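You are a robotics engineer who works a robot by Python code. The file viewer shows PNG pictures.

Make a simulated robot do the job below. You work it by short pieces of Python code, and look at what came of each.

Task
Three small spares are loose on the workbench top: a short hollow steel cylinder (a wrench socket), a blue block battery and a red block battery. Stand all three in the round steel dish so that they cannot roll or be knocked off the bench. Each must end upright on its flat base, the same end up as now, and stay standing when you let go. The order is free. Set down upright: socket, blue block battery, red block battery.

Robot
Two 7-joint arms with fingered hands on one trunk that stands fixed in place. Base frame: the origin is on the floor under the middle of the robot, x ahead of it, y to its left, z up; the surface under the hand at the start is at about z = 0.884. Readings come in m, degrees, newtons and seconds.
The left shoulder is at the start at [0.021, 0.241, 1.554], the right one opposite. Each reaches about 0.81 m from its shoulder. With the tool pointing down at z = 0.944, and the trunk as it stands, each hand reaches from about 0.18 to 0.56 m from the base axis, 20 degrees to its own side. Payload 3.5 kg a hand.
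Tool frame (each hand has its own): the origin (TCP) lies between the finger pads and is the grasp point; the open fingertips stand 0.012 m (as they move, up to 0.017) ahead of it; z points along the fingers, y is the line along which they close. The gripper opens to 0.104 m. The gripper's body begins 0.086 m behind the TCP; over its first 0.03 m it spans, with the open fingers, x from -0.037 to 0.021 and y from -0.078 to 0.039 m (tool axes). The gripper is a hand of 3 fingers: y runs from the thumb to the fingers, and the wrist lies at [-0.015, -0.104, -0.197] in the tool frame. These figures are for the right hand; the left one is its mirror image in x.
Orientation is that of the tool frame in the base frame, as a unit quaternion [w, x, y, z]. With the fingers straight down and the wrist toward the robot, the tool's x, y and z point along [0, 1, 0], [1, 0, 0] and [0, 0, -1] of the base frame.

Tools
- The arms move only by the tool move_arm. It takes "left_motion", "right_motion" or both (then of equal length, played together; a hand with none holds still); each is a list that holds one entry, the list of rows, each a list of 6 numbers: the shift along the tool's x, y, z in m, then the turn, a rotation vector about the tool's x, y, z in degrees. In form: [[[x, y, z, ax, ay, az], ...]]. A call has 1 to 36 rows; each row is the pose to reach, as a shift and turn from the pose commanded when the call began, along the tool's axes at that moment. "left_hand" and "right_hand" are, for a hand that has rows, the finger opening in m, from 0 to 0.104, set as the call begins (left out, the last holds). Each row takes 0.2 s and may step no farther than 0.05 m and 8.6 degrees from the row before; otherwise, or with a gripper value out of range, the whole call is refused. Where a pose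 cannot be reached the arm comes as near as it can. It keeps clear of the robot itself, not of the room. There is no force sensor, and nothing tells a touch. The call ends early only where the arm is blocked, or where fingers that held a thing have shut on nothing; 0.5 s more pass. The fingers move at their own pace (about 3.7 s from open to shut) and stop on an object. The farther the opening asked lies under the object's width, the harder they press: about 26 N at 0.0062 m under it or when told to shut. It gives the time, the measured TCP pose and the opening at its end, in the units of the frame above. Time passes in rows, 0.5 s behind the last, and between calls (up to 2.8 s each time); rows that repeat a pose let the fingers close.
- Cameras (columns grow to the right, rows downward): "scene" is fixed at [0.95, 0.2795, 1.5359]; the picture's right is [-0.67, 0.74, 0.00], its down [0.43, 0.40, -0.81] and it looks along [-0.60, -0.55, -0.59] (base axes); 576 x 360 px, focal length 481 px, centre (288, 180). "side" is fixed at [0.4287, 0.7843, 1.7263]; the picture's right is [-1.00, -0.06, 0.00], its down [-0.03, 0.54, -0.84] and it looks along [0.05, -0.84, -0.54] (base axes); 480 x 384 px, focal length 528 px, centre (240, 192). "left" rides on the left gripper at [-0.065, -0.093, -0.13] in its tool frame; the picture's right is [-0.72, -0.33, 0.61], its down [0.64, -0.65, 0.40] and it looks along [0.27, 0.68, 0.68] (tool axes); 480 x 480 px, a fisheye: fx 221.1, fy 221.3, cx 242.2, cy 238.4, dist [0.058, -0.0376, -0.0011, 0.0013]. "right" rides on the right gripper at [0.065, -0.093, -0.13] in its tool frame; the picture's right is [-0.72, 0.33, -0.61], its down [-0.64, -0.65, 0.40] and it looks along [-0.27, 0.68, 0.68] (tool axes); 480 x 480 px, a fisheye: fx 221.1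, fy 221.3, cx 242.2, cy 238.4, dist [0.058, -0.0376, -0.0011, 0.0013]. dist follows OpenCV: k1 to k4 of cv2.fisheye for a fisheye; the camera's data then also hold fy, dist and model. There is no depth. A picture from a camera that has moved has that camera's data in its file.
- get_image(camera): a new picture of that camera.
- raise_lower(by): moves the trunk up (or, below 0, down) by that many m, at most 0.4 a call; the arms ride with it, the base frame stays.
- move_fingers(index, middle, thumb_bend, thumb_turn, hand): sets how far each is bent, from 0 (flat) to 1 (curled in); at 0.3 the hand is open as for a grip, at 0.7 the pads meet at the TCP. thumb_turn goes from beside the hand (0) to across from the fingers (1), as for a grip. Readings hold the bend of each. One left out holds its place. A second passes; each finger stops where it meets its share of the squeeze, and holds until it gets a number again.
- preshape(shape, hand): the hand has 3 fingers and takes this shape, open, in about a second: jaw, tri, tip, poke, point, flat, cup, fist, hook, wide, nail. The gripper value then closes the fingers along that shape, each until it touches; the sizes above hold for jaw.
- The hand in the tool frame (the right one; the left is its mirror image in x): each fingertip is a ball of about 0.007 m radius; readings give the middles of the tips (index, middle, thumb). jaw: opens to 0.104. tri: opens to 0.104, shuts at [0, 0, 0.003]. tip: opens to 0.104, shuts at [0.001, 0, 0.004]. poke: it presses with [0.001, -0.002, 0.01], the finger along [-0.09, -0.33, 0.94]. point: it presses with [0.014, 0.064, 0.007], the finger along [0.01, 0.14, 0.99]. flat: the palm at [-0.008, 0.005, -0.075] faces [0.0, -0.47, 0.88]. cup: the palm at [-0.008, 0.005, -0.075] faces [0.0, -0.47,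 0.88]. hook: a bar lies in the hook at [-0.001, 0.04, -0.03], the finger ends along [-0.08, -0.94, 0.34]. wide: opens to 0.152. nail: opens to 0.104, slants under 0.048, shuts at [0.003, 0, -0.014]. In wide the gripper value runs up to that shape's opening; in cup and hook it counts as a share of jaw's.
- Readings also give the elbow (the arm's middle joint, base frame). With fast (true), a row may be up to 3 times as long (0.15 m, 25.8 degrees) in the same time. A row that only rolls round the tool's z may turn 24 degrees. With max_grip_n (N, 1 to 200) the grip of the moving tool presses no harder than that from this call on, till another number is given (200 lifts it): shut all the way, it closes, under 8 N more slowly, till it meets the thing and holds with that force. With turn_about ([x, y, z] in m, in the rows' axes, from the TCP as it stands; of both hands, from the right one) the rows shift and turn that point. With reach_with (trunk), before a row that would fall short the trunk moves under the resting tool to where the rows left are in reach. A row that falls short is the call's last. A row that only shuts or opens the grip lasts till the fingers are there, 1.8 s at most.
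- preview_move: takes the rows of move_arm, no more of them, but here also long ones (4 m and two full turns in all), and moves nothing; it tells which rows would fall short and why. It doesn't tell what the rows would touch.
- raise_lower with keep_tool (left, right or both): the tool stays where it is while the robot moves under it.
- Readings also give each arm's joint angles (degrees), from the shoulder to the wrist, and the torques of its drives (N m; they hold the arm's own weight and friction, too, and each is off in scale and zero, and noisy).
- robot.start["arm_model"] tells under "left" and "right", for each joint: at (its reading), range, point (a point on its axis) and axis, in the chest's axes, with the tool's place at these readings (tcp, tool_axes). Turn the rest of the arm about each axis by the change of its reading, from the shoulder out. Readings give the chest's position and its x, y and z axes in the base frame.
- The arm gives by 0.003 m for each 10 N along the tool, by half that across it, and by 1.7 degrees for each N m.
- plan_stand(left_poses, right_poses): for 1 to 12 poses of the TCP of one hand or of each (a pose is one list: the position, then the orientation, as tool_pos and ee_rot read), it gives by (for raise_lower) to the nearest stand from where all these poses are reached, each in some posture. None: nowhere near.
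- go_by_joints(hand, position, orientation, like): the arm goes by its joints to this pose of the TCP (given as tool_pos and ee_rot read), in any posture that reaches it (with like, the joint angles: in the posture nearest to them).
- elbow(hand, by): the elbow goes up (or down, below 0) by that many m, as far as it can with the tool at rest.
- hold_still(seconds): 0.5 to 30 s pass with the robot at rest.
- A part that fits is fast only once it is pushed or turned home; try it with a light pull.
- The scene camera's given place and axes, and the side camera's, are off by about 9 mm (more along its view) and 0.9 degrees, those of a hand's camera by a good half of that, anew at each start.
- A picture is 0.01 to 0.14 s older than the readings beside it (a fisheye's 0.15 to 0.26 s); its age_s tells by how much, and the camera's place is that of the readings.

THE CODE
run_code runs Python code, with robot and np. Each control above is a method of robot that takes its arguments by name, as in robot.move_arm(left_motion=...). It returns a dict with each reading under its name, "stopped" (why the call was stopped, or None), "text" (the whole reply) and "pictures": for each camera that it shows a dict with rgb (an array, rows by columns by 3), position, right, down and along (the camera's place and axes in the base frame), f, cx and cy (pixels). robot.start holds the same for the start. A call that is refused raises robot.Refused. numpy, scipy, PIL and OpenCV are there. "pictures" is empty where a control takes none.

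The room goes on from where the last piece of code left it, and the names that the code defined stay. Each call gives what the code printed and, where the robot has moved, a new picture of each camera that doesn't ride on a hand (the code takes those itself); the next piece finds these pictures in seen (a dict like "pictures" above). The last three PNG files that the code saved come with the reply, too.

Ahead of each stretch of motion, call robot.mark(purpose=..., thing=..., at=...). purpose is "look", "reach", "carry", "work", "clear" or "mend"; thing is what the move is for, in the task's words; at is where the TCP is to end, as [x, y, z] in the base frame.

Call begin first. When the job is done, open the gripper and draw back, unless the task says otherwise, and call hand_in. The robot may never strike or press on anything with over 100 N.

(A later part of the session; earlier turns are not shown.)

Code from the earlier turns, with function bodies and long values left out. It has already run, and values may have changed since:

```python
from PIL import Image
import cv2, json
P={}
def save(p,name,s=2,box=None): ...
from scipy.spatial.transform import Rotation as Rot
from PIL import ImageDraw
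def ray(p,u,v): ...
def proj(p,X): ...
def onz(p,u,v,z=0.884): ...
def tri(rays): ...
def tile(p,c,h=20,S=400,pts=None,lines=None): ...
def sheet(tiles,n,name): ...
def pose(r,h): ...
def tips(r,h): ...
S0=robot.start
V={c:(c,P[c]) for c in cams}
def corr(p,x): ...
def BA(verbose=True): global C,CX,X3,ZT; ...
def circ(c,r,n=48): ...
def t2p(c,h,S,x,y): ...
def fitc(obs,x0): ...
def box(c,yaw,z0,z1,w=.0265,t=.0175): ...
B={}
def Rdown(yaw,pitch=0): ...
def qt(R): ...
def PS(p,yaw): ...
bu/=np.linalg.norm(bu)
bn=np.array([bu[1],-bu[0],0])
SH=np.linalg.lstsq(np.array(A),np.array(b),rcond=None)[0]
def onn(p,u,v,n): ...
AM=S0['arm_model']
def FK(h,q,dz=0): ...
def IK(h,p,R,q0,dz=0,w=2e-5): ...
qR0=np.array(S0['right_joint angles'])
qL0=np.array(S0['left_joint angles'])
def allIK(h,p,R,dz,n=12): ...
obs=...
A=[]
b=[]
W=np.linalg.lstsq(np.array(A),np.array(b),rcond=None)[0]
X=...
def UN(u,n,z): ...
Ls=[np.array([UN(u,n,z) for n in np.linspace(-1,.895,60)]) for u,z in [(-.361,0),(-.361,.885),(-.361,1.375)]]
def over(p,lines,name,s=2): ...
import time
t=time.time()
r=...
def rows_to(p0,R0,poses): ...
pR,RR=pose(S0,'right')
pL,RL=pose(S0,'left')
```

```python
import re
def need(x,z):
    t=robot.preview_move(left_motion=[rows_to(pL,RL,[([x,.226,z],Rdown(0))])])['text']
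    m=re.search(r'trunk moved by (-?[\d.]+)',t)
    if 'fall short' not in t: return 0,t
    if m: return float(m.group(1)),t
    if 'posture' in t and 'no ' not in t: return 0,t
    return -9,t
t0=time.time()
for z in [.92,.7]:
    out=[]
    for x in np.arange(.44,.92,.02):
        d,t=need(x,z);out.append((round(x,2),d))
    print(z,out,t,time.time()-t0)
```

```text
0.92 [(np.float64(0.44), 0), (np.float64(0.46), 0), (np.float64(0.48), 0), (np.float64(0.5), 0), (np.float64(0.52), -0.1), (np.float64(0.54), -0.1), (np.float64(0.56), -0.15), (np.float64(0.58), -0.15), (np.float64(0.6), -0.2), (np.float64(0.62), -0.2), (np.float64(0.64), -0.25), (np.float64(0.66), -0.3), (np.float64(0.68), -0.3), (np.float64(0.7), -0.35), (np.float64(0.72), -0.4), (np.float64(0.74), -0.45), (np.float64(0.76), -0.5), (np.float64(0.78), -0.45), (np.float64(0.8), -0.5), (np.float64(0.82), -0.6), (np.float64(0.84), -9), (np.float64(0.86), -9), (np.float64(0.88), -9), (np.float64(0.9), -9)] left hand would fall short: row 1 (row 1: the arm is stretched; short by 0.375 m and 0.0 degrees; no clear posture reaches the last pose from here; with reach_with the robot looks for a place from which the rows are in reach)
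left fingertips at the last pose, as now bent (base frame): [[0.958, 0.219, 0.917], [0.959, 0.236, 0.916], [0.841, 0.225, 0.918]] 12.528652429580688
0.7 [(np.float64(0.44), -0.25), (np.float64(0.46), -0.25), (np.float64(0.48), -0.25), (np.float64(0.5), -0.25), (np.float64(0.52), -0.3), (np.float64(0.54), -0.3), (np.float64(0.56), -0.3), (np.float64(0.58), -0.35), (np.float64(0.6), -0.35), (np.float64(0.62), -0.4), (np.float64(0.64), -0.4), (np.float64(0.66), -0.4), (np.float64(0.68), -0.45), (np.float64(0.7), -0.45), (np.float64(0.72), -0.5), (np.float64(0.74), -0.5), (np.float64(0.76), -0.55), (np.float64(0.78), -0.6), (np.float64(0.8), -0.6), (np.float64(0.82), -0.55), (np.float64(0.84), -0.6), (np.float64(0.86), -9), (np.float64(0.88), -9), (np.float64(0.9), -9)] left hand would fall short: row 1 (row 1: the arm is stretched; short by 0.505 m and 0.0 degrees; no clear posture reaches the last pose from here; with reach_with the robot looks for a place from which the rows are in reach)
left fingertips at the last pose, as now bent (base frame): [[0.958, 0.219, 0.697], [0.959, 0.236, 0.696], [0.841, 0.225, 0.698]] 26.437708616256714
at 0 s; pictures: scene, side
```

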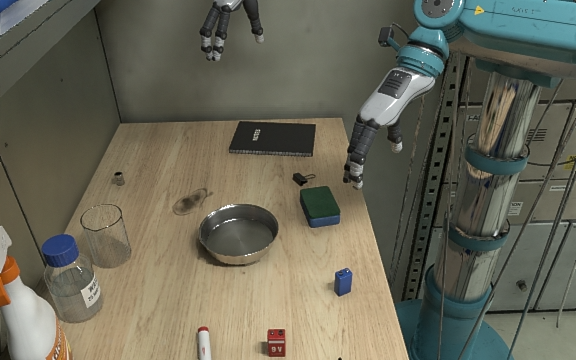

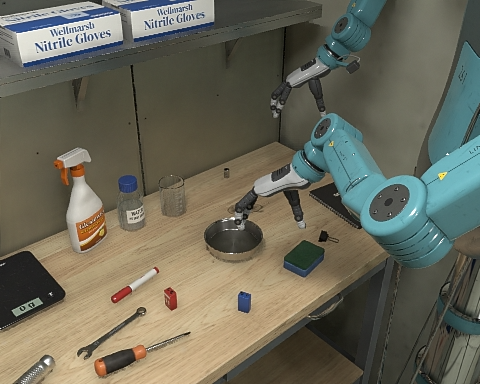

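```python
from scipy.spatial.transform import Slerp
def chest(dz):
    f=max(0,-dz-.25)*.38
    return np.array(S0['chest position'])+[f,0,dz],Rot.from_rotvec([0,f/0.4,0]).as_matrix()
def chest_of(r): return np.array(r['chest position']),np.array(r['chest axes']).T
def FKc(h,q,ch):
    m=AM[h];R=np.eye(3);t=np.zeros(3);pts=[];ax=[]
    for i in range(7):
        p=np.array(m['point'][i]);a=np.array(m['axis'][i]);a=a/np.linalg.norm(a)
        pts.append(R@p+t);ax.append(R@a);Ri=cv2.Rodrigues(a*np.radians(q[i]-m['at'][i]))[0]
        t=t+R@(p-Ri@p);R=R@Ri
    c,Cc=ch
    return Cc@(R@np.array(m['tcp'])+t)+c,Rot.from_matrix(Cc@R@np.array(m['tool_axes']).T),np.array(pts)@Cc.T+c,np.array(ax)@Cc.T
def step(h,q,p,R,ch,it=12):
    rg=np.array(AM[h]['range']);q=np.array(q,float)
    for _ in range(it):
        a,b,pts,ax=FKc(h,q,ch);e=np.r_[p-a,.3*(R*b.inv()).as_rotvec()]
        if np.linalg.norm(e)<1e-4: break
        J=np.r_[np.cross(ax,a-pts).T,.3*ax.T]
        for k in range(3):
            dq=np.degrees(J.T@np.linalg.solve(J@J.T+1e-4*np.eye(6),e))
            bad=((q+dq<rg[:,0]+1)&(dq<0))|((q+dq>rg[:,1]-1)&(dq>0))
            if not bad.any(): break
            J[:,bad]=0
        q+=dq*min(1,8/max(1e-9,abs(dq).max()))
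    return q,np.linalg.norm(e)
def sim(h,q,way,n=20,every=5):
    for (p0,y0,d0),(p1,y1,d1) in zip(way[:-1],way[1:]):
        for i in range(1,n+1):
            s=i/n;p=np.array(p0)*(1-s)+np.array(p1)*s;y=y0*(1-s)+y1*s;d=d0*(1-s)+d1*s
            q,e=step(h,q,p,Rdown(y),chest(d))
            if i%every==0:
                pts=FKc(h,q,chest(d))[2];print(np.round(p,3),round(y),round(d,2),np.round(q),'err',round(e,3),'elb',np.round(pts[3],3),'u',round(pts[3]@bu,3),'wr n',round(pts[5]@bn,2))
    return q
sk=[.54,-.616,.907];di=[.50,-.29,.918]
print('raise, ride');sim('right',qR0,[(pR,0,0),([.44,-.36,1.39],-15,0),([.46,-.36,.98],-15,-.42),(sk,-36,-.42),(di,0,-.42)])
print('keep');sim('right',qR0,[(pR,0,0),([.40,-.40,1.22],-15,0),([.40,-.40,1.22],-15,-.42),(sk,-36,-.42),(di,0,-.42)])
print('keep only');sim('right',qR0,[(pR,0,0),(pR,0,-.42),(sk,-36,-.42),(di,0,-.42)])
```

```text
raise, ride
[ 0.367 -0.397  1.247] -4 0.0 [-32. 121. -12. 127.  15. -28. 110.] err 0.0 elb [ 0.124 -0.501  1.668] u -0.264 wr n 0.47
[ 0.391 -0.385  1.294] -8 0.0 [-28. 132. -10. 127.  27. -27. 113.] err 0.0 elb [ 0.14  -0.466  1.717] u -0.229 wr n 0.48
[ 0.416 -0.372  1.342] -11 0.0 [-25. 145.  -9. 126.  40. -21. 115.] err 0.0 elb [ 0.15  -0.416  1.764] u -0.186 wr n 0.48
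[ 0.44 -0.36  1.39] -15 0.0 [-21. 145.  -1. 121.  71. -26.  91.] err 0.0 elb [ 0.138 -0.411  1.775] u -0.191 wr n 0.48
[ 0.445 -0.36   1.288] -15 -0.1 [-22. 146.  -1. 120.  73. -25.  89.] err 0.0 elb [ 0.14  -0.409  1.671] u -0.188 wr n 0.49
[ 0.45  -0.36   1.185] -15 -0.21 [-22. 146.  -0. 119.  75. -26.  87.] err 0.0 elb [ 0.142 -0.409  1.565] u -0.186 wr n 0.49
[ 0.455 -0.36   1.082] -15 -0.32 [-15. 145.  -2. 123.  73. -27.  88.] err 0.0 elb [ 0.149 -0.415  1.462] u -0.186 wr n 0.49
[ 0.46 -0.36  0.98] -15 -0.42 [ -2. 143.  -6. 131.  69. -29.  90.] err 0.0 elb [ 0.158 -0.424  1.36 ] u -0.186 wr n 0.5
[ 0.48  -0.424  0.962] -20 -0.42 [ -5. 140. -12. 121.  70. -25.  86.] err 0.0 elb [ 0.169 -0.44   1.343] u -0.189 wr n 0.55
[ 0.5   -0.488  0.944] -26 -0.42 [-12. 138. -15. 109.  76. -20.  79.] err 0.0 elb [ 0.189 -0.449  1.325] u -0.181 wr n 0.61
[ 0.52  -0.552  0.925] -31 -0.42 [-20. 134. -14.  95.  90. -18.  65.] err 0.0 elb [ 0.209 -0.461  1.297] u -0.175 wr n 0.66
[ 0.54  -0.616  0.907] -36 -0.42 [-31. 126.  -4.  77. 103. -23.  48.] err 0.0 elb [ 0.22  -0.485  1.247] u -0.185 wr n 0.72
[ 0.53  -0.534  0.91 ] -27 -0.42 [-25. 136. -13.  95.  86. -14.  69.] err 0.0 elb [ 0.226 -0.453  1.293] u -0.158 wr n 0.66
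[ 0.52  -0.453  0.913] -18 -0.42 [-20. 135.  -7. 109.  65. -20.  85.] err 0.0 elb [ 0.214 -0.454  1.302] u -0.168 wr n 0.6
[ 0.51  -0.371  0.915] -9 -0.42 [-21. 135.   2. 119.  57. -26.  90.] err 0.0 elb [ 0.217 -0.452  1.303] u -0.163 wr n 0.55
[ 0.5   -0.29   0.918] 0 -0.42 [-25. 139.  12. 125.  53. -31.  95.] err 0.0 elb [ 0.237 -0.434  1.307] u -0.137 wr n 0.5
keep
[ 0.357 -0.407  1.204] -4 0.0 [-40. 113.  -8. 123.   9. -30. 108.] err 0.0 elb [ 0.116 -0.519  1.623] u -0.282 wr n 0.47
[ 0.371 -0.405  1.209] -8 0.0 [-44. 116.  -3. 122.  14. -33. 110.] err 0.0 elb [ 0.131 -0.512  1.627] u -0.267 wr n 0.48
[ 0.386 -0.402  1.215] -11 0.0 [-47. 119.   1. 121.  18. -35. 112.] err 0.0 elb [ 0.146 -0.504  1.632] u -0.251 wr n 0.48
[ 0.4  -0.4   1.22] -15 0.0 [-49. 122.   5. 120.  22. -37. 114.] err 0.0 elb [ 0.161 -0.495  1.638] u -0.234 wr n 0.48
[ 0.4  -0.4   1.22] -15 -0.1 [-23. 135. -11. 126.  41. -27. 108.] err 0.0 elb [ 0.129 -0.456  1.632] u -0.229 wr n 0.48
[ 0.4  -0.4   1.22] -15 -0.21 [ -6. 145. -14. 125.  88. -22.  69.] err 0.0 elb [ 0.073 -0.416  1.585] u -0.241 wr n 0.48
[ 0.4  -0.4   1.22] -15 -0.32 [ 15. 143.  -9. 120. 116. -42.  40.] err 0.0 elb [ 0.024 -0.425  1.477] u -0.282 wr n 0.48
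[ 0.4  -0.4   1.22] -15 -0.42 [ 31. 144.  -2. 109. 130. -62.  28.] err 0.0 elb [ 0.021 -0.417  1.369] u -0.278 wr n 0.48
[ 0.435 -0.454  1.142] -20 -0.42 [ 24. 141. -12. 111. 119. -49.  34.] err 0.0 elb [ 0.053 -0.436  1.36 ] u -0.269 wr n 0.54
[ 0.47  -0.508  1.064] -26 -0.42 [ 11. 137. -18. 107. 109. -36.  41.] err 0.0 elb [ 0.104 -0.453  1.346] u -0.245 wr n 0.6
[ 0.505 -0.562  0.985] -31 -0.42 [ -7. 132. -16.  96. 102. -27.  48.] err 0.0 elb [ 0.165 -0.47   1.312] u -0.213 wr n 0.66
[ 0.54  -0.616  0.907] -36 -0.42 [-31. 127.  -4.  77. 104. -23.  47.] err 0.0 elb [ 0.222 -0.483  1.248] u -0.182 wr n 0.72
[ 0.53  -0.534  0.91 ] -27 -0.42 [-25. 138. -15.  95.  88. -12.  69.] err 0.0 elb [ 0.232 -0.446  1.297] u -0.149 wr n 0.66
[ 0.52  -0.453  0.913] -18 -0.42 [-20. 136.  -8. 109.  64. -19.  86.] err 0.0 elb [ 0.216 -0.451  1.305] u -0.164 wr n 0.6
[ 0.51  -0.371  0.915] -9 -0.42 [-21. 136.   1. 119.  56. -26.  91.] err 0.0 elb [ 0.218 -0.449  1.306] u -0.161 wr n 0.55
[ 0.5   -0.29   0.918] 0 -0.42 [-25. 139.  12. 125.  52. -30.  96.] err 0.0 elb [ 0.238 -0.432  1.309] u -0.134 wr n 0.5
keep only
[ 0.342 -0.41   1.199] 0 -0.1 [-13. 130. -29. 132.  13. -17. 112.] err 0.0 elb [ 0.085 -0.479  1.624] u -0.276 wr n 0.47
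[ 0.342 -0.41   1.199] 0 -0.21 [  5. 143. -30. 132.  99. -10.  36.] err 0.0 elb [ 0.026 -0.432  1.579] u -0.285 wr n 0.47
[ 0.342 -0.41   1.199] 0 -0.32 [ 32. 139. -24. 127. 123. -40.  14.] err 0.0 elb [-0.037 -0.447  1.444] u -0.34 wr n 0.47
[ 0.342 -0.41   1.199] 0 -0.42 [ 46. 143. -15. 116. 138. -61.   5.] err 0.0 elb [-0.035 -0.428  1.336] u -0.326 wr n 0.47
[ 0.392 -0.461  1.126] -9 -0.42 [ 36. 141. -24. 116. 127. -45.  13.] err 0.0 elb [ 0.008 -0.44   1.345] u -0.304 wr n 0.53
[ 0.441 -0.513  1.053] -18 -0.42 [ 18. 138. -27. 111. 118. -30.  24.] err 0.0 elb [ 0.079 -0.451  1.348] u -0.261 wr n 0.59
[ 0.491 -0.564  0.98 ] -27 -0.42 [ -6. 136. -23.  98. 114. -19.  36.] err 0.0 elb [ 0.164 -0.459  1.325] u -0.206 wr n 0.65
[ 0.54  -0.616  0.907] -36 -0.42 [-32. 132. -11.  77. 116. -17.  41.] err 0.0 elb [ 0.237 -0.468  1.261] u -0.161 wr n 0.72
[ 0.53  -0.534  0.91 ] -27 -0.42 [-28. 146. -20.  95.  99.  -3.  66.] err 0.0 elb [ 0.254 -0.418  1.308] u -0.113 wr n 0.66
[ 0.52  -0.453  0.913] -18 -0.42 [-21. 138.  -9. 109.  63. -18.  88.] err 0.0 elb [ 0.219 -0.447  1.308] u -0.159 wr n 0.6
[ 0.51  -0.371  0.915] -9 -0.42 [-21. 137.   0. 119.  55. -25.  93.] err 0.0 elb [ 0.219 -0.445  1.308] u -0.157 wr n 0.55
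[ 0.5   -0.29   0.918] 0 -0.42 [-24. 140.  11. 125.  52. -30.  97.] err 0.0 elb [ 0.239 -0.429  1.311] u -0.132 wr n 0.5
at 0 s; pictures: none, as the robot has not moved
```

```python
DC=np.array([.4963,-.2658])
def spot(l,c,yaw=-70):
    a=np.radians(yaw);return DC+c*np.array([np.cos(a),np.sin(a)])+l*np.array([-np.sin(a),np.cos(a)])
bl=[.4587,-.0498];rd=[.621,-.0502];sb=spot(-.022,-.018);sr=spot(.022,-.018);ss=spot(0,.036);print(sb,sr,ss)
D=-.48
sim('left',qL0,[(pL,0,0),([*bl,1.19],-111,0),([*bl,.99],-111,-.2),([*bl,.99],-111,D),([*bl,.92],-111,D),([*sb,.98],-70,D),([*sb,.93],-70,D),([*rd,.98],42,D),([*rd,.92],42,D),([*sr,.98],-70,D),([*sr,.93],-70,D)],every=10)
sim('right',qR0,[(pR,0,0),([.42,-.39,1.23],-20,0),([.42,-.39,1.03],-20,-.2),([.42,-.39,1.03],-20,D),(sk,-30,D),([*ss,.918],20,D)],every=5)
for p,y in [([*sb,.93],-70),([*sr,.93],-70),([*sr,.98],-70),([*rd,.92],42),([*rd,.98],42)]:
    print(robot.preview_move(left_motion=[rows_to(pL,RL,[(p,Rdown(y))])])['text'].split('\n')[0], robot.plan_stand(left_poses=[PS(p,y)])['text'])
```

```text
[ 0.4695 -0.2564] [ 0.5108 -0.2414] [ 0.5086 -0.2996]
[ 0.433 -0.047  1.159] -56 0.0 [ 63.  17. -92.  87.  49. -45.  26.] err 0.0 elb [0.284 0.3   1.419] u 0.414 wr n 0.24
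[ 0.459 -0.05   1.19 ] -111 0.0 [ 69.   1. -84.  47. 107. -66. -76.] err 0.0 elb [0.303 0.221 1.448] u 0.37 wr n 0.33
[ 0.459 -0.05   1.09 ] -111 -0.1 [ 69.   1. -84.  47. 107. -66. -76.] err 0.0 elb [0.303 0.221 1.348] u 0.37 wr n 0.33
[ 0.459 -0.05   0.99 ] -111 -0.2 [ 69.   1. -84.  47. 107. -66. -76.] err 0.0 elb [0.303 0.221 1.248] u 0.37 wr n 0.33
[ 0.459 -0.05   0.99 ] -111 -0.34 [ 86.  11. -80.  74. 108. -71. -53.] err 0.0 elb [0.352 0.273 1.169] u 0.442 wr n 0.33
[ 0.459 -0.05   0.99 ] -111 -0.48 [105.  13. -72.  86. 114. -79. -36.] err 0.0 elb [0.406 0.285 1.095] u 0.489 wr n 0.33
[ 0.459 -0.05   0.955] -111 -0.48 [102.  15. -74.  88. 111. -76. -37.] err 0.0 elb [0.406 0.291 1.075] u 0.493 wr n 0.33
[ 0.459 -0.05   0.92 ] -111 -0.48 [ 98.  15. -76.  90. 108. -74. -38.] err 0.0 elb [0.405 0.294 1.056] u 0.495 wr n 0.33
[ 0.464 -0.153  0.95 ] -90 -0.48 [106.   1. -80.  81.  98. -64. -11.] err 0.0 elb [0.408 0.217 1.095] u 0.443 wr n 0.37
[ 0.469 -0.256  0.98 ] -70 -0.48 [115. -20. -83.  60.  91. -62.  12.] err 0.0 elb [0.375 0.113 1.133] u 0.346 wr n 0.42
[ 0.469 -0.256  0.955] -70 -0.48 [112. -19. -85.  62.  90. -60.  13.] err 0.0 elb [0.379 0.116 1.12 ] u 0.351 wr n 0.42
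[ 0.469 -0.256  0.93 ] -70 -0.48 [110. -19. -87.  63.  88. -57.  14.] err 0.0 elb [0.381 0.118 1.108] u 0.354 wr n 0.42
[ 0.545 -0.153  0.955] -14 -0.48 [121. -10. -97.  74.  75. -74.  75.] err 0.0 elb [0.384 0.159 1.162] u 0.385 wr n 0.4
[ 0.621 -0.05   0.98 ] 42 -0.48 [ 122.  -19. -103.   42.   80.  -98.   98.] err 0.0 elb [0.37  0.117 1.157] u 0.345 wr n 0.45
[ 0.621 -0.05   0.95 ] 42 -0.48 [ 119.  -18. -104.   46.   79.  -96.  102.] err 0.0 elb [0.376 0.123 1.145] u 0.353 wr n 0.45
[ 0.621 -0.05   0.92 ] 42 -0.48 [ 117.  -17. -106.   48.   77.  -94.  105.] err 0.0 elb [0.38  0.125 1.131] u 0.359 wr n 0.45
[ 0.566 -0.146  0.95 ] -14 -0.48 [120. -10. -98.  71.  75. -72.  72.] err 0.0 elb [0.387 0.162 1.156] u 0.389 wr n 0.4
[ 0.511 -0.241  0.98 ] -70 -0.48 [114. -20. -82.  51.  95. -63.   2.] err 0.0 elb [0.376 0.113 1.127] u 0.346 wr n 0.44
[ 0.511 -0.241  0.955] -70 -0.48 [111. -19. -84.  53.  93. -60.   3.] err 0.0 elb [0.38  0.117 1.114] u 0.352 wr n 0.44
[ 0.511 -0.241  0.93 ] -70 -0.48 [109. -18. -86.  55.  91. -58.   4.] err 0.0 elb [0.383 0.12  1.102] u 0.356 wr n 0.44
[ 0.362 -0.405  1.207] -5 0.0 [-42. 114.  -6. 123.  11. -32. 108.] err 0.0 elb [ 0.121 -0.517  1.625] u -0.277 wr n 0.47
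[ 0.381 -0.4    1.214] -10 0.0 [-46. 118.   0. 122.  17. -35. 111.] err 0.0 elb [ 0.142 -0.506  1.632] u -0.255 wr n 0.48
[ 0.401 -0.395  1.222] -15 0.0 [-49. 122.   5. 120.  23. -38. 115.] err 0.0 elb [ 0.163 -0.493  1.639] u -0.231 wr n 0.48
[ 0.42 -0.39  1.23] -20 0.0 [-52. 127.   9. 118.  29. -40. 118.] err 0.0 elb [ 0.183 -0.478  1.647] u -0.206 wr n 0.48
[ 0.42 -0.39  1.18] -20 -0.05 [-52. 127.   9. 118.  29. -40. 118.] err 0.0 elb [ 0.183 -0.478  1.597] u -0.206 wr n 0.48
[ 0.42 -0.39  1.13] -20 -0.1 [-52. 127.   9. 118.  29. -40. 118.] err 0.0 elb [ 0.183 -0.478  1.547] u -0.206 wr n 0.48
[ 0.42 -0.39  1.08] -20 -0.15 [-52. 127.   9. 118.  29. -40. 118.] err 0.0 elb [ 0.183 -0.478  1.497] u -0.206 wr n 0.48
[ 0.42 -0.39  1.03] -20 -0.2 [-52. 127.   9. 118.  29. -40. 118.] err 0.0 elb [ 0.183 -0.478  1.447] u -0.206 wr n 0.48
[ 0.42 -0.39  1.03] -20 -0.27 [-31. 131.  -1. 125.  42. -37. 110.] err 0.0 elb [ 0.159 -0.467  1.436] u -0.216 wr n 0.48
[ 0.42 -0.39  1.03] -20 -0.34 [ -9. 141. -12. 131.  56. -29. 103.] err 0.0 elb [ 0.136 -0.435  1.43 ] u -0.209 wr n 0.48
[ 0.42 -0.39  1.03] -20 -0.41 [ 13. 145. -15. 134.  85. -30.  76.] err 0.0 elb [ 0.091 -0.421  1.384] u -0.231 wr n 0.48
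[ 0.42 -0.39  1.03] -20 -0.48 [ 31. 146. -14. 131. 109. -40.  53.] err 0.0 elb [ 0.054 -0.415  1.312] u -0.253 wr n 0.48
[ 0.45  -0.446  0.999] -22 -0.48 [ 24. 141. -20. 123. 102. -36.  52.] err 0.0 elb [ 0.088 -0.437  1.299] u -0.245 wr n 0.54
[ 0.48  -0.503  0.968] -25 -0.48 [ 16. 135. -21. 113.  99. -33.  49.] err 0.0 elb [ 0.122 -0.462  1.276] u -0.238 wr n 0.6
[ 0.51  -0.56   0.938] -28 -0.48 [  6. 127. -18.  99. 100. -32.  43.] err 0.0 elb [ 0.155 -0.485  1.241] u -0.231 wr n 0.66
[ 0.54  -0.616  0.907] -30 -0.48 [ -9. 120.  -6.  82. 104. -33.  33.] err 0.0 elb [ 0.189 -0.502  1.197] u -0.219 wr n 0.72
[ 0.532 -0.537  0.91 ] -18 -0.48 [ -1. 122. -10.  97. 100. -30.  34.] err 0.0 elb [ 0.171 -0.498  1.216] u -0.228 wr n 0.67
[ 0.524 -0.458  0.913] -5 -0.48 [  1. 124.  -9. 109.  97. -28.  33.] err 0.0 elb [ 0.167 -0.491  1.229] u -0.226 wr n 0.62
[ 0.516 -0.379  0.915] 8 -0.48 [ -1. 127.  -2. 117.  96. -26.  32.] err 0.0 elb [ 0.177 -0.482  1.239] u -0.213 wr n 0.58
[ 0.509 -0.3    0.918] 20 -0.48 [ -7. 131.   8. 122.  96. -24.  31.] err 0.0 elb [ 0.2   -0.466  1.25 ] u -0.185 wr n 0.54
left hand would fall short: row 1 (row 1: the arm would meet the robot's body; short by 0.148 m and 35.0 degrees; the last pose is in reach with the trunk moved by -0.4 m; with reach_with the robot looks for a place from which the rows are in reach) by: -0.5
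left hand would fall short: row 1 (row 1: the arm is stretched; short by 0.155 m and 36.0 degrees; the last pose is in reach with the trunk moved by -0.5 m; with reach_with the robot looks for a place from which the rows are in reach) by: -0.5
left hand would fall short: row 1 (row 1: the arm would meet the robot's body; short by 0.124 m and 32.0 degrees; the last pose is in reach with the trunk moved by -0.4 m; with reach_with the robot looks for a place from which the rows are in reach) by: -0.5
left hand would fall short: row 1 (row 1: the arm is stretched; short by 0.174 m and 25.0 degrees; the last pose is in reach with the trunk moved by -0.4 m; with reach_with the robot looks for a place from which the rows are in reach) by: -0.6
left hand would fall short: row 1 (row 1: the arm would meet the robot's body; short by 0.137 m and 22.0 degrees; the last pose is in reach with the trunk moved by -0.4 m; with reach_with the robot looks for a place from which the rows are in reach) by: None
at 0 s; pictures: scene, side
```

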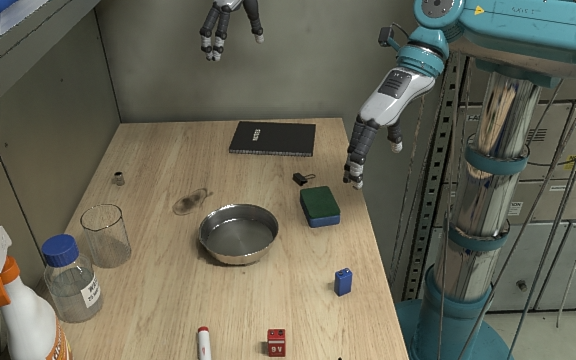

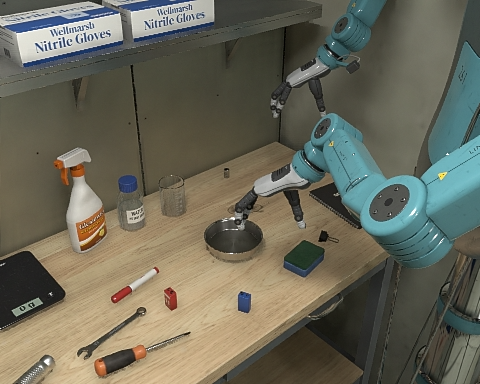

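```python
CMD={'left':(pL.copy(),0.),'right':(pR.copy(),0.)}
def ease(n,a=.25):
    t=(np.arange(400)+.5)/400;v=np.minimum(1,np.minimum(t/a+.15,(1-t)/a+.1));s=np.r_[0,np.cumsum(v)];s/=s[-1]
    return np.interp(np.arange(1,n+1)/n,np.linspace(0,1,401),s)
def line(h,p,yaw,n):
    p0,y0=CMD[h];return [(p0+(np.array(p)-p0)*s,y0+(yaw-y0)*s) for s in ease(n)]
def rows(h,path):
    p0,y0=CMD[h];return [rows_to(p0,Rdown(y0),[(p,Rdown(y)) for p,y in path])]
def prev(h,path): print(robot.preview_move(**{h+'_motion':rows(h,path)})['text'])
a=line('left',[*bl,1.19],-111.4,18);b=line('right',[.42,-.39,1.23],-20,18)
prev('left',a);prev('right',b)
for n in (4,18,34):
    prev('right',line('right',[.42,-.39,1.23],-20,n)+[([.6,-.2,1.25],-20)])
```

```text
every row is in reach
left fingertips at the last pose, as now bent (base frame): [[0.432, -0.103, 1.187], [0.448, -0.11, 1.186], [0.48, 0.004, 1.188]]
every row is in reach
right fingertips at the last pose, as now bent (base frame): [[0.478, -0.406, 1.228], [0.473, -0.422, 1.227], [0.366, -0.372, 1.229]]
every row is in reach
right fingertips at the last pose, as now bent (base frame): [[0.658, -0.216, 1.248], [0.653, -0.232, 1.247], [0.546, -0.182, 1.249]]
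every row is in reach
right fingertips at the last pose, as now bent (base frame): [[0.658, -0.216, 1.248], [0.653, -0.232, 1.247], [0.546, -0.182, 1.249]]
every row is in reach
right fingertips at the last pose, as now bent (base frame): [[0.658, -0.216, 1.248], [0.653, -0.232, 1.247], [0.546, -0.182, 1.249]]
at 0 s; pictures: scene, side
```

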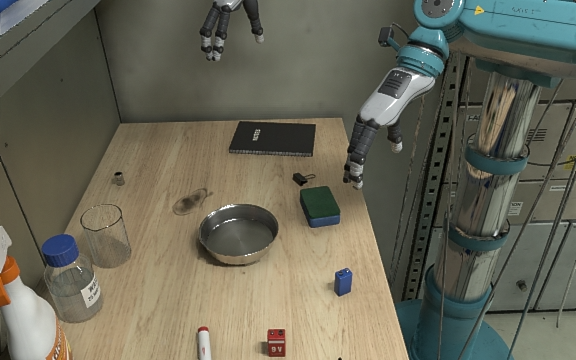

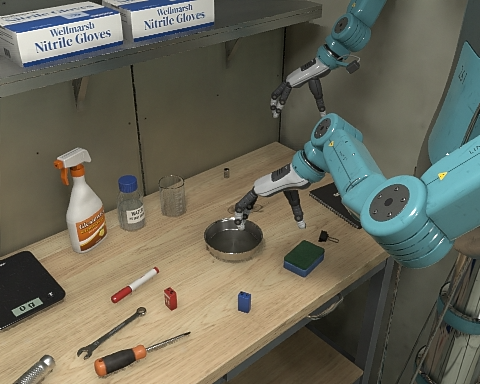

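```python
def pv(h,path): print(robot.preview_move(**{h+'_motion':rows(h,path)})['text'].split('\n')[0])
def poly(h,way,stp=.03):
    p0,y0=CMD[h];out=[]
    for p,y in way:
        p=np.array(p);n=int(np.ceil(max(np.linalg.norm(p-p0)/stp,abs(y-y0)/8)))
        out+=[(p0+(p-p0)*i/n,y0+(y-y0)*i/n) for i in range(1,n+1)];p0,y0=p,y
    return out
tp=([.6,-.2,1.25],-20)
for way in [[tp],[([.44,-.36,1.39],-15),tp],[([.44,-.36,1.39],-15),([.6,-.35,1.42],-20),tp],[([.42,-.39,1.23],-20),([.5,-.3,1.1],-20)],[([.42,-.39,1.23],-20),([.42,-.39,1.0],-20)],[([.45,-.2,1.35],0),([.5,-.05,1.2],0)]]:
    print(way);pv('right',way);pv('right',poly('right',way));pv('right',poly('right',way,.048))
```

```text
[([0.6, -0.2, 1.25], -20)]
every row is in reach
every row is in reach
every row is in reach
[([0.44, -0.36, 1.39], -15), ([0.6, -0.2, 1.25], -20)]
every row is in reach
every row is in reach
every row is in reach
[([0.44, -0.36, 1.39], -15), ([0.6, -0.35, 1.42], -20), ([0.6, -0.2, 1.25], -20)]
every row is in reach
every row is in reach
every row is in reach
[([0.42, -0.39, 1.23], -20), ([0.5, -0.3, 1.1], -20)]
every row is in reach
every row is in reach
every row is in reach
[([0.42, -0.39, 1.23], -20), ([0.42, -0.39, 1.0], -20)]
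every row is in reach
every row is in reach
every row is in reach
[([0.45, -0.2, 1.35], 0), ([0.5, -0.05, 1.2], 0)]
every row is in reach
every row is in reach
every row is in reach
at 0 s; pictures: scene, side
```

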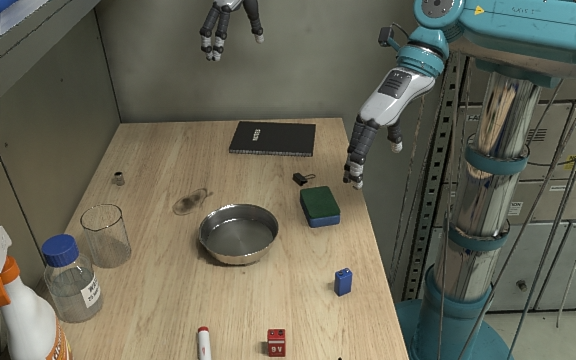

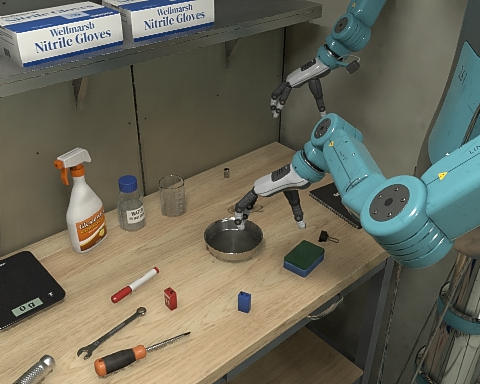

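```python
def worst_u(p,yaw,ch):
    w=np.array(p)+Rdown(yaw).apply([-.015,-.104,-.197]);s=ch[0]+ch[1]@np.array([.02,-.2405,0]);d=np.linalg.norm(w-s);ax=(w-s)/d
    a=(d*d+.303**2-.28**2)/(2*d);r=np.sqrt(max(0,.303**2-a*a));return (s+a*ax)@bu-r*np.sqrt(1-(ax@bu)**2)
for p,y in [(pR,0),([.42,-.39,1.23],-20),([.47,-.34,1.26],-15),([.47,-.34,1.26],-30),([.48,-.32,1.27],-15)]:
    print(p,y,worst_u(p,y,chest(0)),[round(worst_u(np.array(p)-[0,0,.21],y,chest(d)),3) for d in (-.25,-.3,-.35,-.4,-.48)])
print([round(worst_u(np.array([.47,-.34,1.05])*(1-s)+np.array(sk)*s,-30,chest(-.48)),3) for s in np.linspace(0,1,6)])
print([round(worst_u(np.array([*ss,.95])*s+np.array(sk)*(1-s),-30+50*s,chest(-.48)),3) for s in np.linspace(0,1,6)])
qR1=sim('right',qR0,[(pR,0,0),([.47,-.34,1.26],-30,0)])
for s in np.linspace(0,1,6):
    a_,b_,pts,_=FKc('right',qR0+(qR1-qR0)*s,chest(0));print(a_,round(a_@bn,3),round(pts[3]@bu,3))
```

```text
[ 0.3425 -0.4096  1.1988] 0 -0.37989974442045504 [np.float64(-0.385), np.float64(-0.388), np.float64(-0.388), np.float64(-0.385), np.float64(-0.373)]
[0.42, -0.39, 1.23] -20 -0.3061221121226502 [np.float64(-0.309), np.float64(-0.311), np.float64(-0.312), np.float64(-0.311), np.float64(-0.306)]
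[0.47, -0.34, 1.26] -15 -0.2483889347898339 [np.float64(-0.249), np.float64(-0.25), np.float64(-0.25), np.float64(-0.25), np.float64(-0.247)]
[0.47, -0.34, 1.26] -30 -0.226491775657538 [np.float64(-0.227), np.float64(-0.227), np.float64(-0.226), np.float64(-0.227), np.float64(-0.226)]
[0.48, -0.32, 1.27] -15 -0.22860110749006868 [np.float64(-0.229), np.float64(-0.229), np.float64(-0.229), np.float64(-0.229), np.float64(-0.227)]
[np.float64(-0.226), np.float64(-0.25), np.float64(-0.266), np.float64(-0.273), np.float64(-0.271), np.float64(-0.259)]
[np.float64(-0.259), np.float64(-0.271), np.float64(-0.273), np.float64(-0.267), np.float64(-0.252), np.float64(-0.228)]
[ 0.374 -0.392  1.214] -8 0.0 [-45. 117.  -0. 124.  15. -35. 110.] err 0.0 elb [ 0.138 -0.508  1.631] u -0.259 wr n 0.47
[ 0.406 -0.375  1.229] -15 0.0 [-51. 125.   8. 122.  25. -40. 116.] err 0.0 elb [ 0.175 -0.484  1.645] u -0.216 wr n 0.47
[ 0.438 -0.357  1.245] -22 0.0 [-54. 133.  15. 118.  37. -44. 120.] err 0.0 elb [ 0.208 -0.454  1.659] u -0.171 wr n 0.47
[ 0.47 -0.34  1.26] -30 0.0 [-55. 141.  19. 113.  50. -46. 122.] err 0.0 elb [ 0.235 -0.421  1.67 ] u -0.129 wr n 0.48
[ 0.3436 -0.4105  1.2009] 0.534 -0.296
[ 0.3752 -0.4231  1.2198] 0.565 -0.268
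[ 0.4057 -0.4219  1.2369] 0.585 -0.236
[ 0.4332 -0.4069  1.25  ] 0.594 -0.202
[ 0.4554 -0.3792  1.2579] 0.59 -0.166
[ 0.47 -0.34  1.26] 0.572 -0.129
at 0 s; pictures: none, as the robot has not moved
```

```python
def show(r,hs=('left','right')):
    print('t',r['time_s'],'stopped',r['stopped'])
    for h in hs:
        p,R=pose(r,h);m=R.as_matrix()
        print(h,p,'yaw',round(np.degrees(np.arctan2(m[1,1],m[0,1])),1),'z',m[:,2],'w',r[h+'_width'],'q',r[h+'_joint angles'],'elb',r[h+'_elbow'],'u',round(np.array(r[h+'_elbow'])@bu,3),'\n   tq',r[h+'_joint torques'],'tips',r[h+'_fingertips'],r[h+'_bend'])
    print('chest',r['chest position'],r['chest axes'])
robot.mark(purpose='reach',thing='socket',at=[.47,-.34,1.26])
r=robot.go_by_joints(hand='right',position=[.47,-.34,1.26],orientation=qt(Rdown(-30)),like=[float(v) for v in qR1])
print(r['text']);CMD['right']=(np.array([.47,-.34,1.26]),-30.)
if not r['stopped']:
    robot.mark(purpose='reach',thing='blue block battery',at=[*bl,1.19])
    a=line('left',[*bl,1.19],-111.4,18)
    r=robot.move_arm(left_motion=rows('left',a),left_hand=0.05);CMD['left']=(np.array(a[-1][0]),a[-1][1])
    show(r);print(r['pictures'].keys())
```

```text
time_s: 1.6
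left_tool_pos: [0.4067, -0.0452, 1.1278]
left_ee_rot: [0.0, 0.707, 0.707, 0.0]
left_width: 0.1037
left_shape: jaw
left_bend: [0.3, 0.3, 0.3, 0.97]
left_fingertips: [[-0.0055, 0.0574, 0.0029], [0.012, 0.0593, 0.0039], [0.0004, -0.0586, 0.0021]]
left_joint angles: [46.3, 5.6, -84.3, 89.4, 9.7, -84.8, 83.3]
left_joint torques: [10.04, -2.44, 4.95, 4.37, -0.44, -0.03, 0.09]
left_elbow: [0.2419, 0.2406, 1.3466]
right_tool_pos: [0.4704, -0.3404, 1.2599]
right_ee_rot: [0.002, 0.866, 0.5, -0.001]
right_width: 0.1036
right_shape: jaw
right_bend: [0.3, 0.3, 0.3, 0.97]
right_fingertips: [[0.006, 0.058, 0.003], [-0.0109, 0.0595, 0.0036], [0.0007, -0.0581, 0.0024]]
right_joint angles: [-55.9, 140.1, 21.1, 113.0, 49.6, -48.4, 120.4]
right_joint torques: [11.78, 3.01, 3.46, -1.18, -0.51, -0.27, 0.1]
right_elbow: [0.2328, -0.427, 1.6638]
trunk travel left (down, up): [-0.648, 0.106]
chest position: [0.0001, 0.0005, 1.5542]
chest axes: [[1.0, 0.0001, -0.0023], [-0.0001, 1.0, 0.0002], [0.0023, -0.0002, 1.0]]
t 5.6 stopped None
left [ 0.458  -0.0499  1.1899] yaw -111.6 z [ 0.0008 -0.0063 -1.    ] w 0.0494 q [67.9, 1.3, -81.9, 47.1, 105.1, -67.5, -76.0] elb [0.3024, 0.2192, 1.4436] u 0.369 
   tq [12.67, -1.67, 4.89, 2.27, 0.65, -0.02, 0.08] tips [[-0.0058, 0.0319, 0.0046], [0.0109, 0.0318, 0.0037], [0.0003, -0.0323, 0.0032]] [0.51, 0.51, 0.51, 1.0]
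right [ 0.4702 -0.3404  1.2599] yaw -29.9 z [-0.0027  0.0007 -1.    ] w 0.1036 q [-55.9, 139.9, 21.0, 112.7, 49.9, -47.7, 120.0] elb [0.2341, -0.429, 1.6636] u -0.135 
   tq [11.48, 2.81, 3.74, -1.32, -0.42, -0.24, 0.1] tips [[0.006, 0.058, 0.003], [-0.0109, 0.0595, 0.0036], [0.0007, -0.0581, 0.0024]] [0.3, 0.3, 0.3, 0.97]
chest [0.0012, -0.0008, 1.5539] [[1.0, 0.0, -0.0023], [0.0, 1.0, 0.0], [0.0023, 0.0, 1.0]]
dict_keys([])
at 6 s; pictures: scene, side
```

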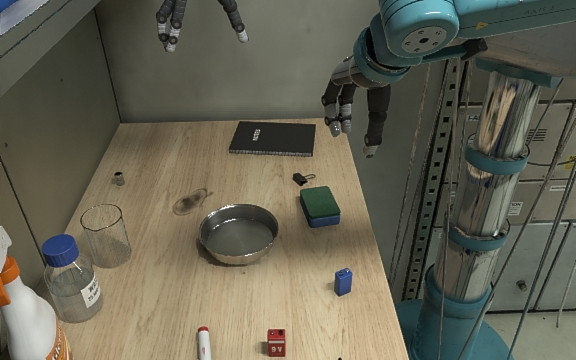

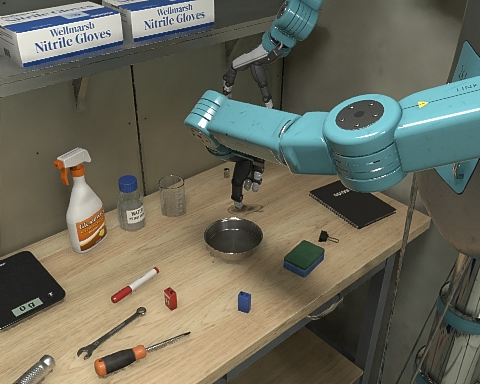

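```python
def grab(c,name):
    p=robot.get_image(camera=c)['pictures'][c];V[name]=(c,p);C[name]=corr(p,CX[c]);return C[name]
grab('left','l1');grab('right','r1');grab('scene','s1');grab('side','d1');R1=r
robot.mark(purpose='reach',thing='blue block battery',at=[*bl,.985])
r=robot.raise_lower(by=-.205);show(r);R2=r
grab('left','l2');grab('right','r2');grab('scene','s2');grab('side','d2')
save(C['l2'],'a.png');save(C['r2'],'b.png')
```

```text
t 8.8 stopped None
left [ 0.4592 -0.0519  0.9859] yaw -111.5 z [ 0.0008 -0.0063 -1.    ] w 0.0494 q [55.8, -1.6, -50.8, 54.5, 73.0, -82.2, -72.0] elb [0.2863, 0.2087, 1.1839] u 0.35 
   tq [11.9, -2.57, 3.07, 4.44, 0.63, 0.12, 0.08] tips [[-0.0058, 0.0319, 0.0046], [0.0109, 0.0318, 0.0037], [0.0003, -0.0323, 0.0032]] [0.51, 0.51, 0.51, 1.0]
right [ 0.4696 -0.3397  1.0568] yaw -29.9 z [-0.002   0.0035 -1.    ] w 0.1036 q [-57.4, 130.4, 30.2, 116.2, 47.8, -56.4, 113.3] elb [0.2254, -0.4612, 1.4323] u -0.164 
   tq [10.1, 3.95, 4.54, -0.89, -0.58, -0.12, 0.11] tips [[0.006, 0.058, 0.003], [-0.0109, 0.0595, 0.0036], [0.0007, -0.0581, 0.0024]] [0.3, 0.3, 0.3, 0.97]
chest [0.0149, 0.0011, 1.3498] [[0.9991, 0.0, -0.0415], [0.0, 1.0, 0.0], [0.0415, 0.0, 0.9991]]
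at 9 s; pictures: scene, side, a.png, b.png
```

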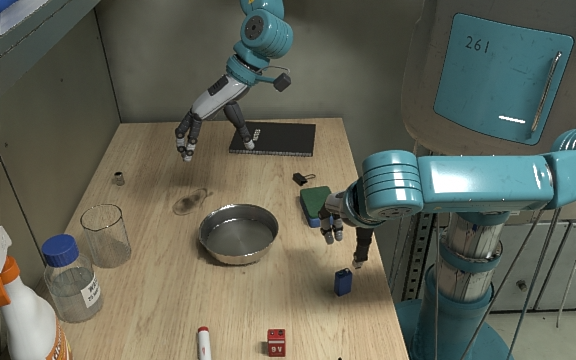

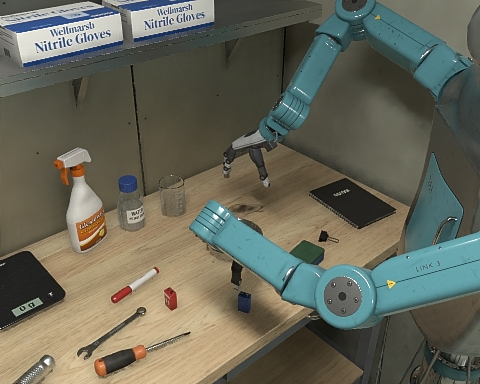

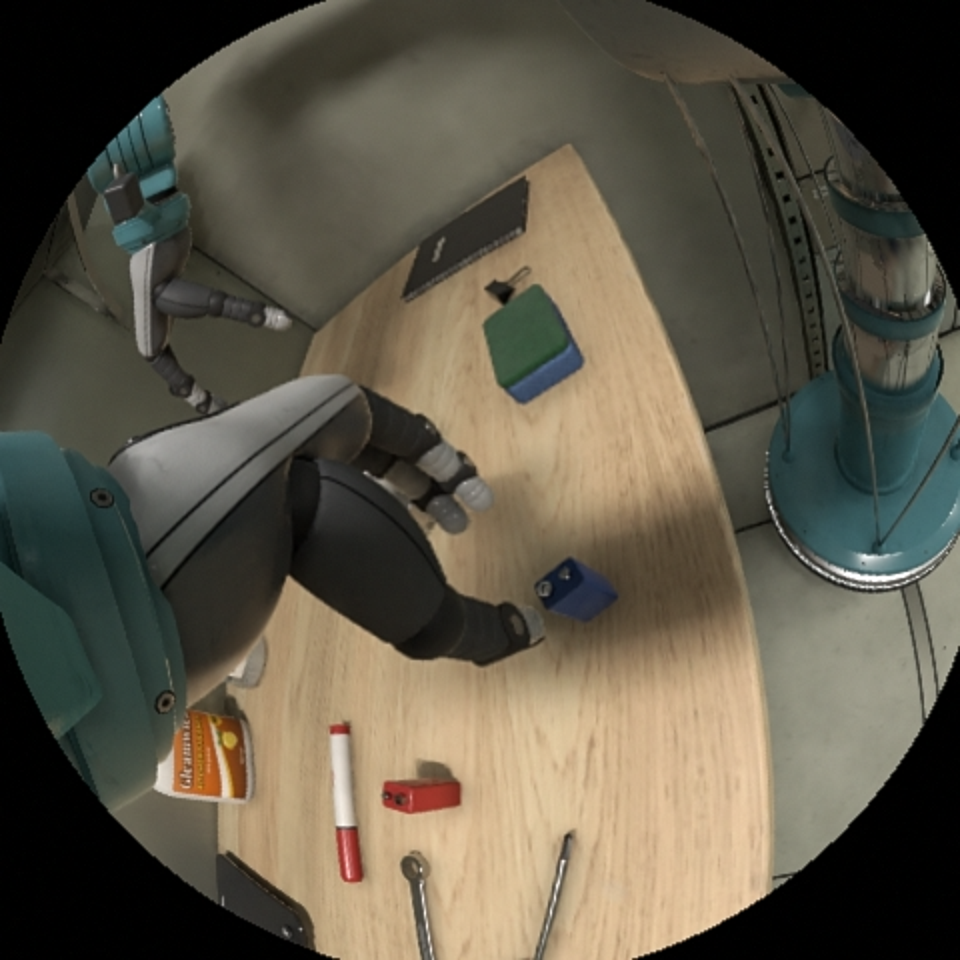

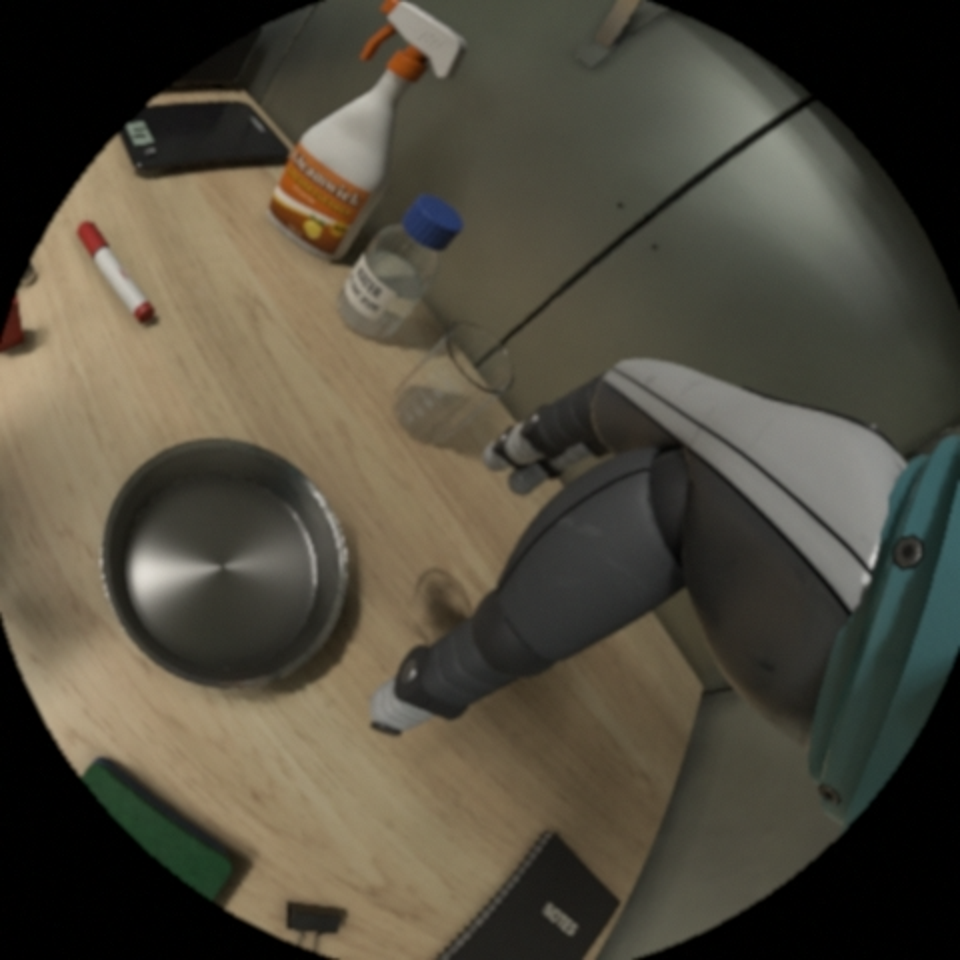

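```python
print(tri([ray(C['s2'],456,13),ray(C['d2'],433,151)]),tri([ray(C['s2'],434,112),ray(C['d2'],405,250)]))
for uv in [(415,0),(408,50),(402,105),(408,135)]:
    o,d=ray(C['s2'],*uv)
    print(uv,[(u,np.round([(X:=o+d*(u-o@bu)/(d@bu))@bn,X[2]],3).tolist()) for u in (-.08,0,.08)])
T=[]
for k in 'br':
    c,yaw=B[k]
    for v in ['l1','l2']: T.append(tile(C[v],proj(C[v],c-[0,0,.023])[0],25,500,pts=[X3[k+'B'],X3[k+'S']]+[q for L in box(c,yaw,ZT,ZT+.044)[:2] for q in L]))
for v in ['r1','r2']: T.append(tile(C[v],proj(C[v],X3['dish'])[0],25,500,pts=[X3['dish']]))
for v,n in [('l2','sd'),('l2','marker'),('r2','marker')]: T.append(tile(C[v],proj(C[v],X3[n])[0],25,500,pts=[X3[n]]))
sheet(T,3,'a.png')
T=[]
for v,n in [('l2','nb'),('l2','corner'),('r2','corner'),('r2','nb'),('r2','cap'),('r2','spot'),('r1','corner'),('r1','k1'),('l1','sd')]: T.append(tile(C[v],proj(C[v],X3[n])[0],25,500,pts=[X3[n]]))
sheet(T,3,'b.png')
```

```text
(array([ 0.1123, -0.0934,  1.2709]), [0.0005958323785793017, 0.0005958323785793031]) (array([ 0.1271, -0.0832,  1.0676]), [0.020398415344531608, 0.020398415344531715])
(415, 0) [(-0.08, [0.193, 1.269]), (0, [0.217, 1.291]), (0.08, [0.24, 1.312])]
(408, 50) [(-0.08, [0.193, 1.172]), (0, [0.217, 1.202]), (0.08, [0.24, 1.232])]
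(402, 105) [(-0.08, [0.189, 1.05]), (0, [0.213, 1.09]), (0.08, [0.237, 1.13])]
(408, 135) [(-0.08, [0.166, 0.975]), (0, [0.192, 1.021]), (0.08, [0.218, 1.068])]
at 9 s; pictures: a.png, b.png
```

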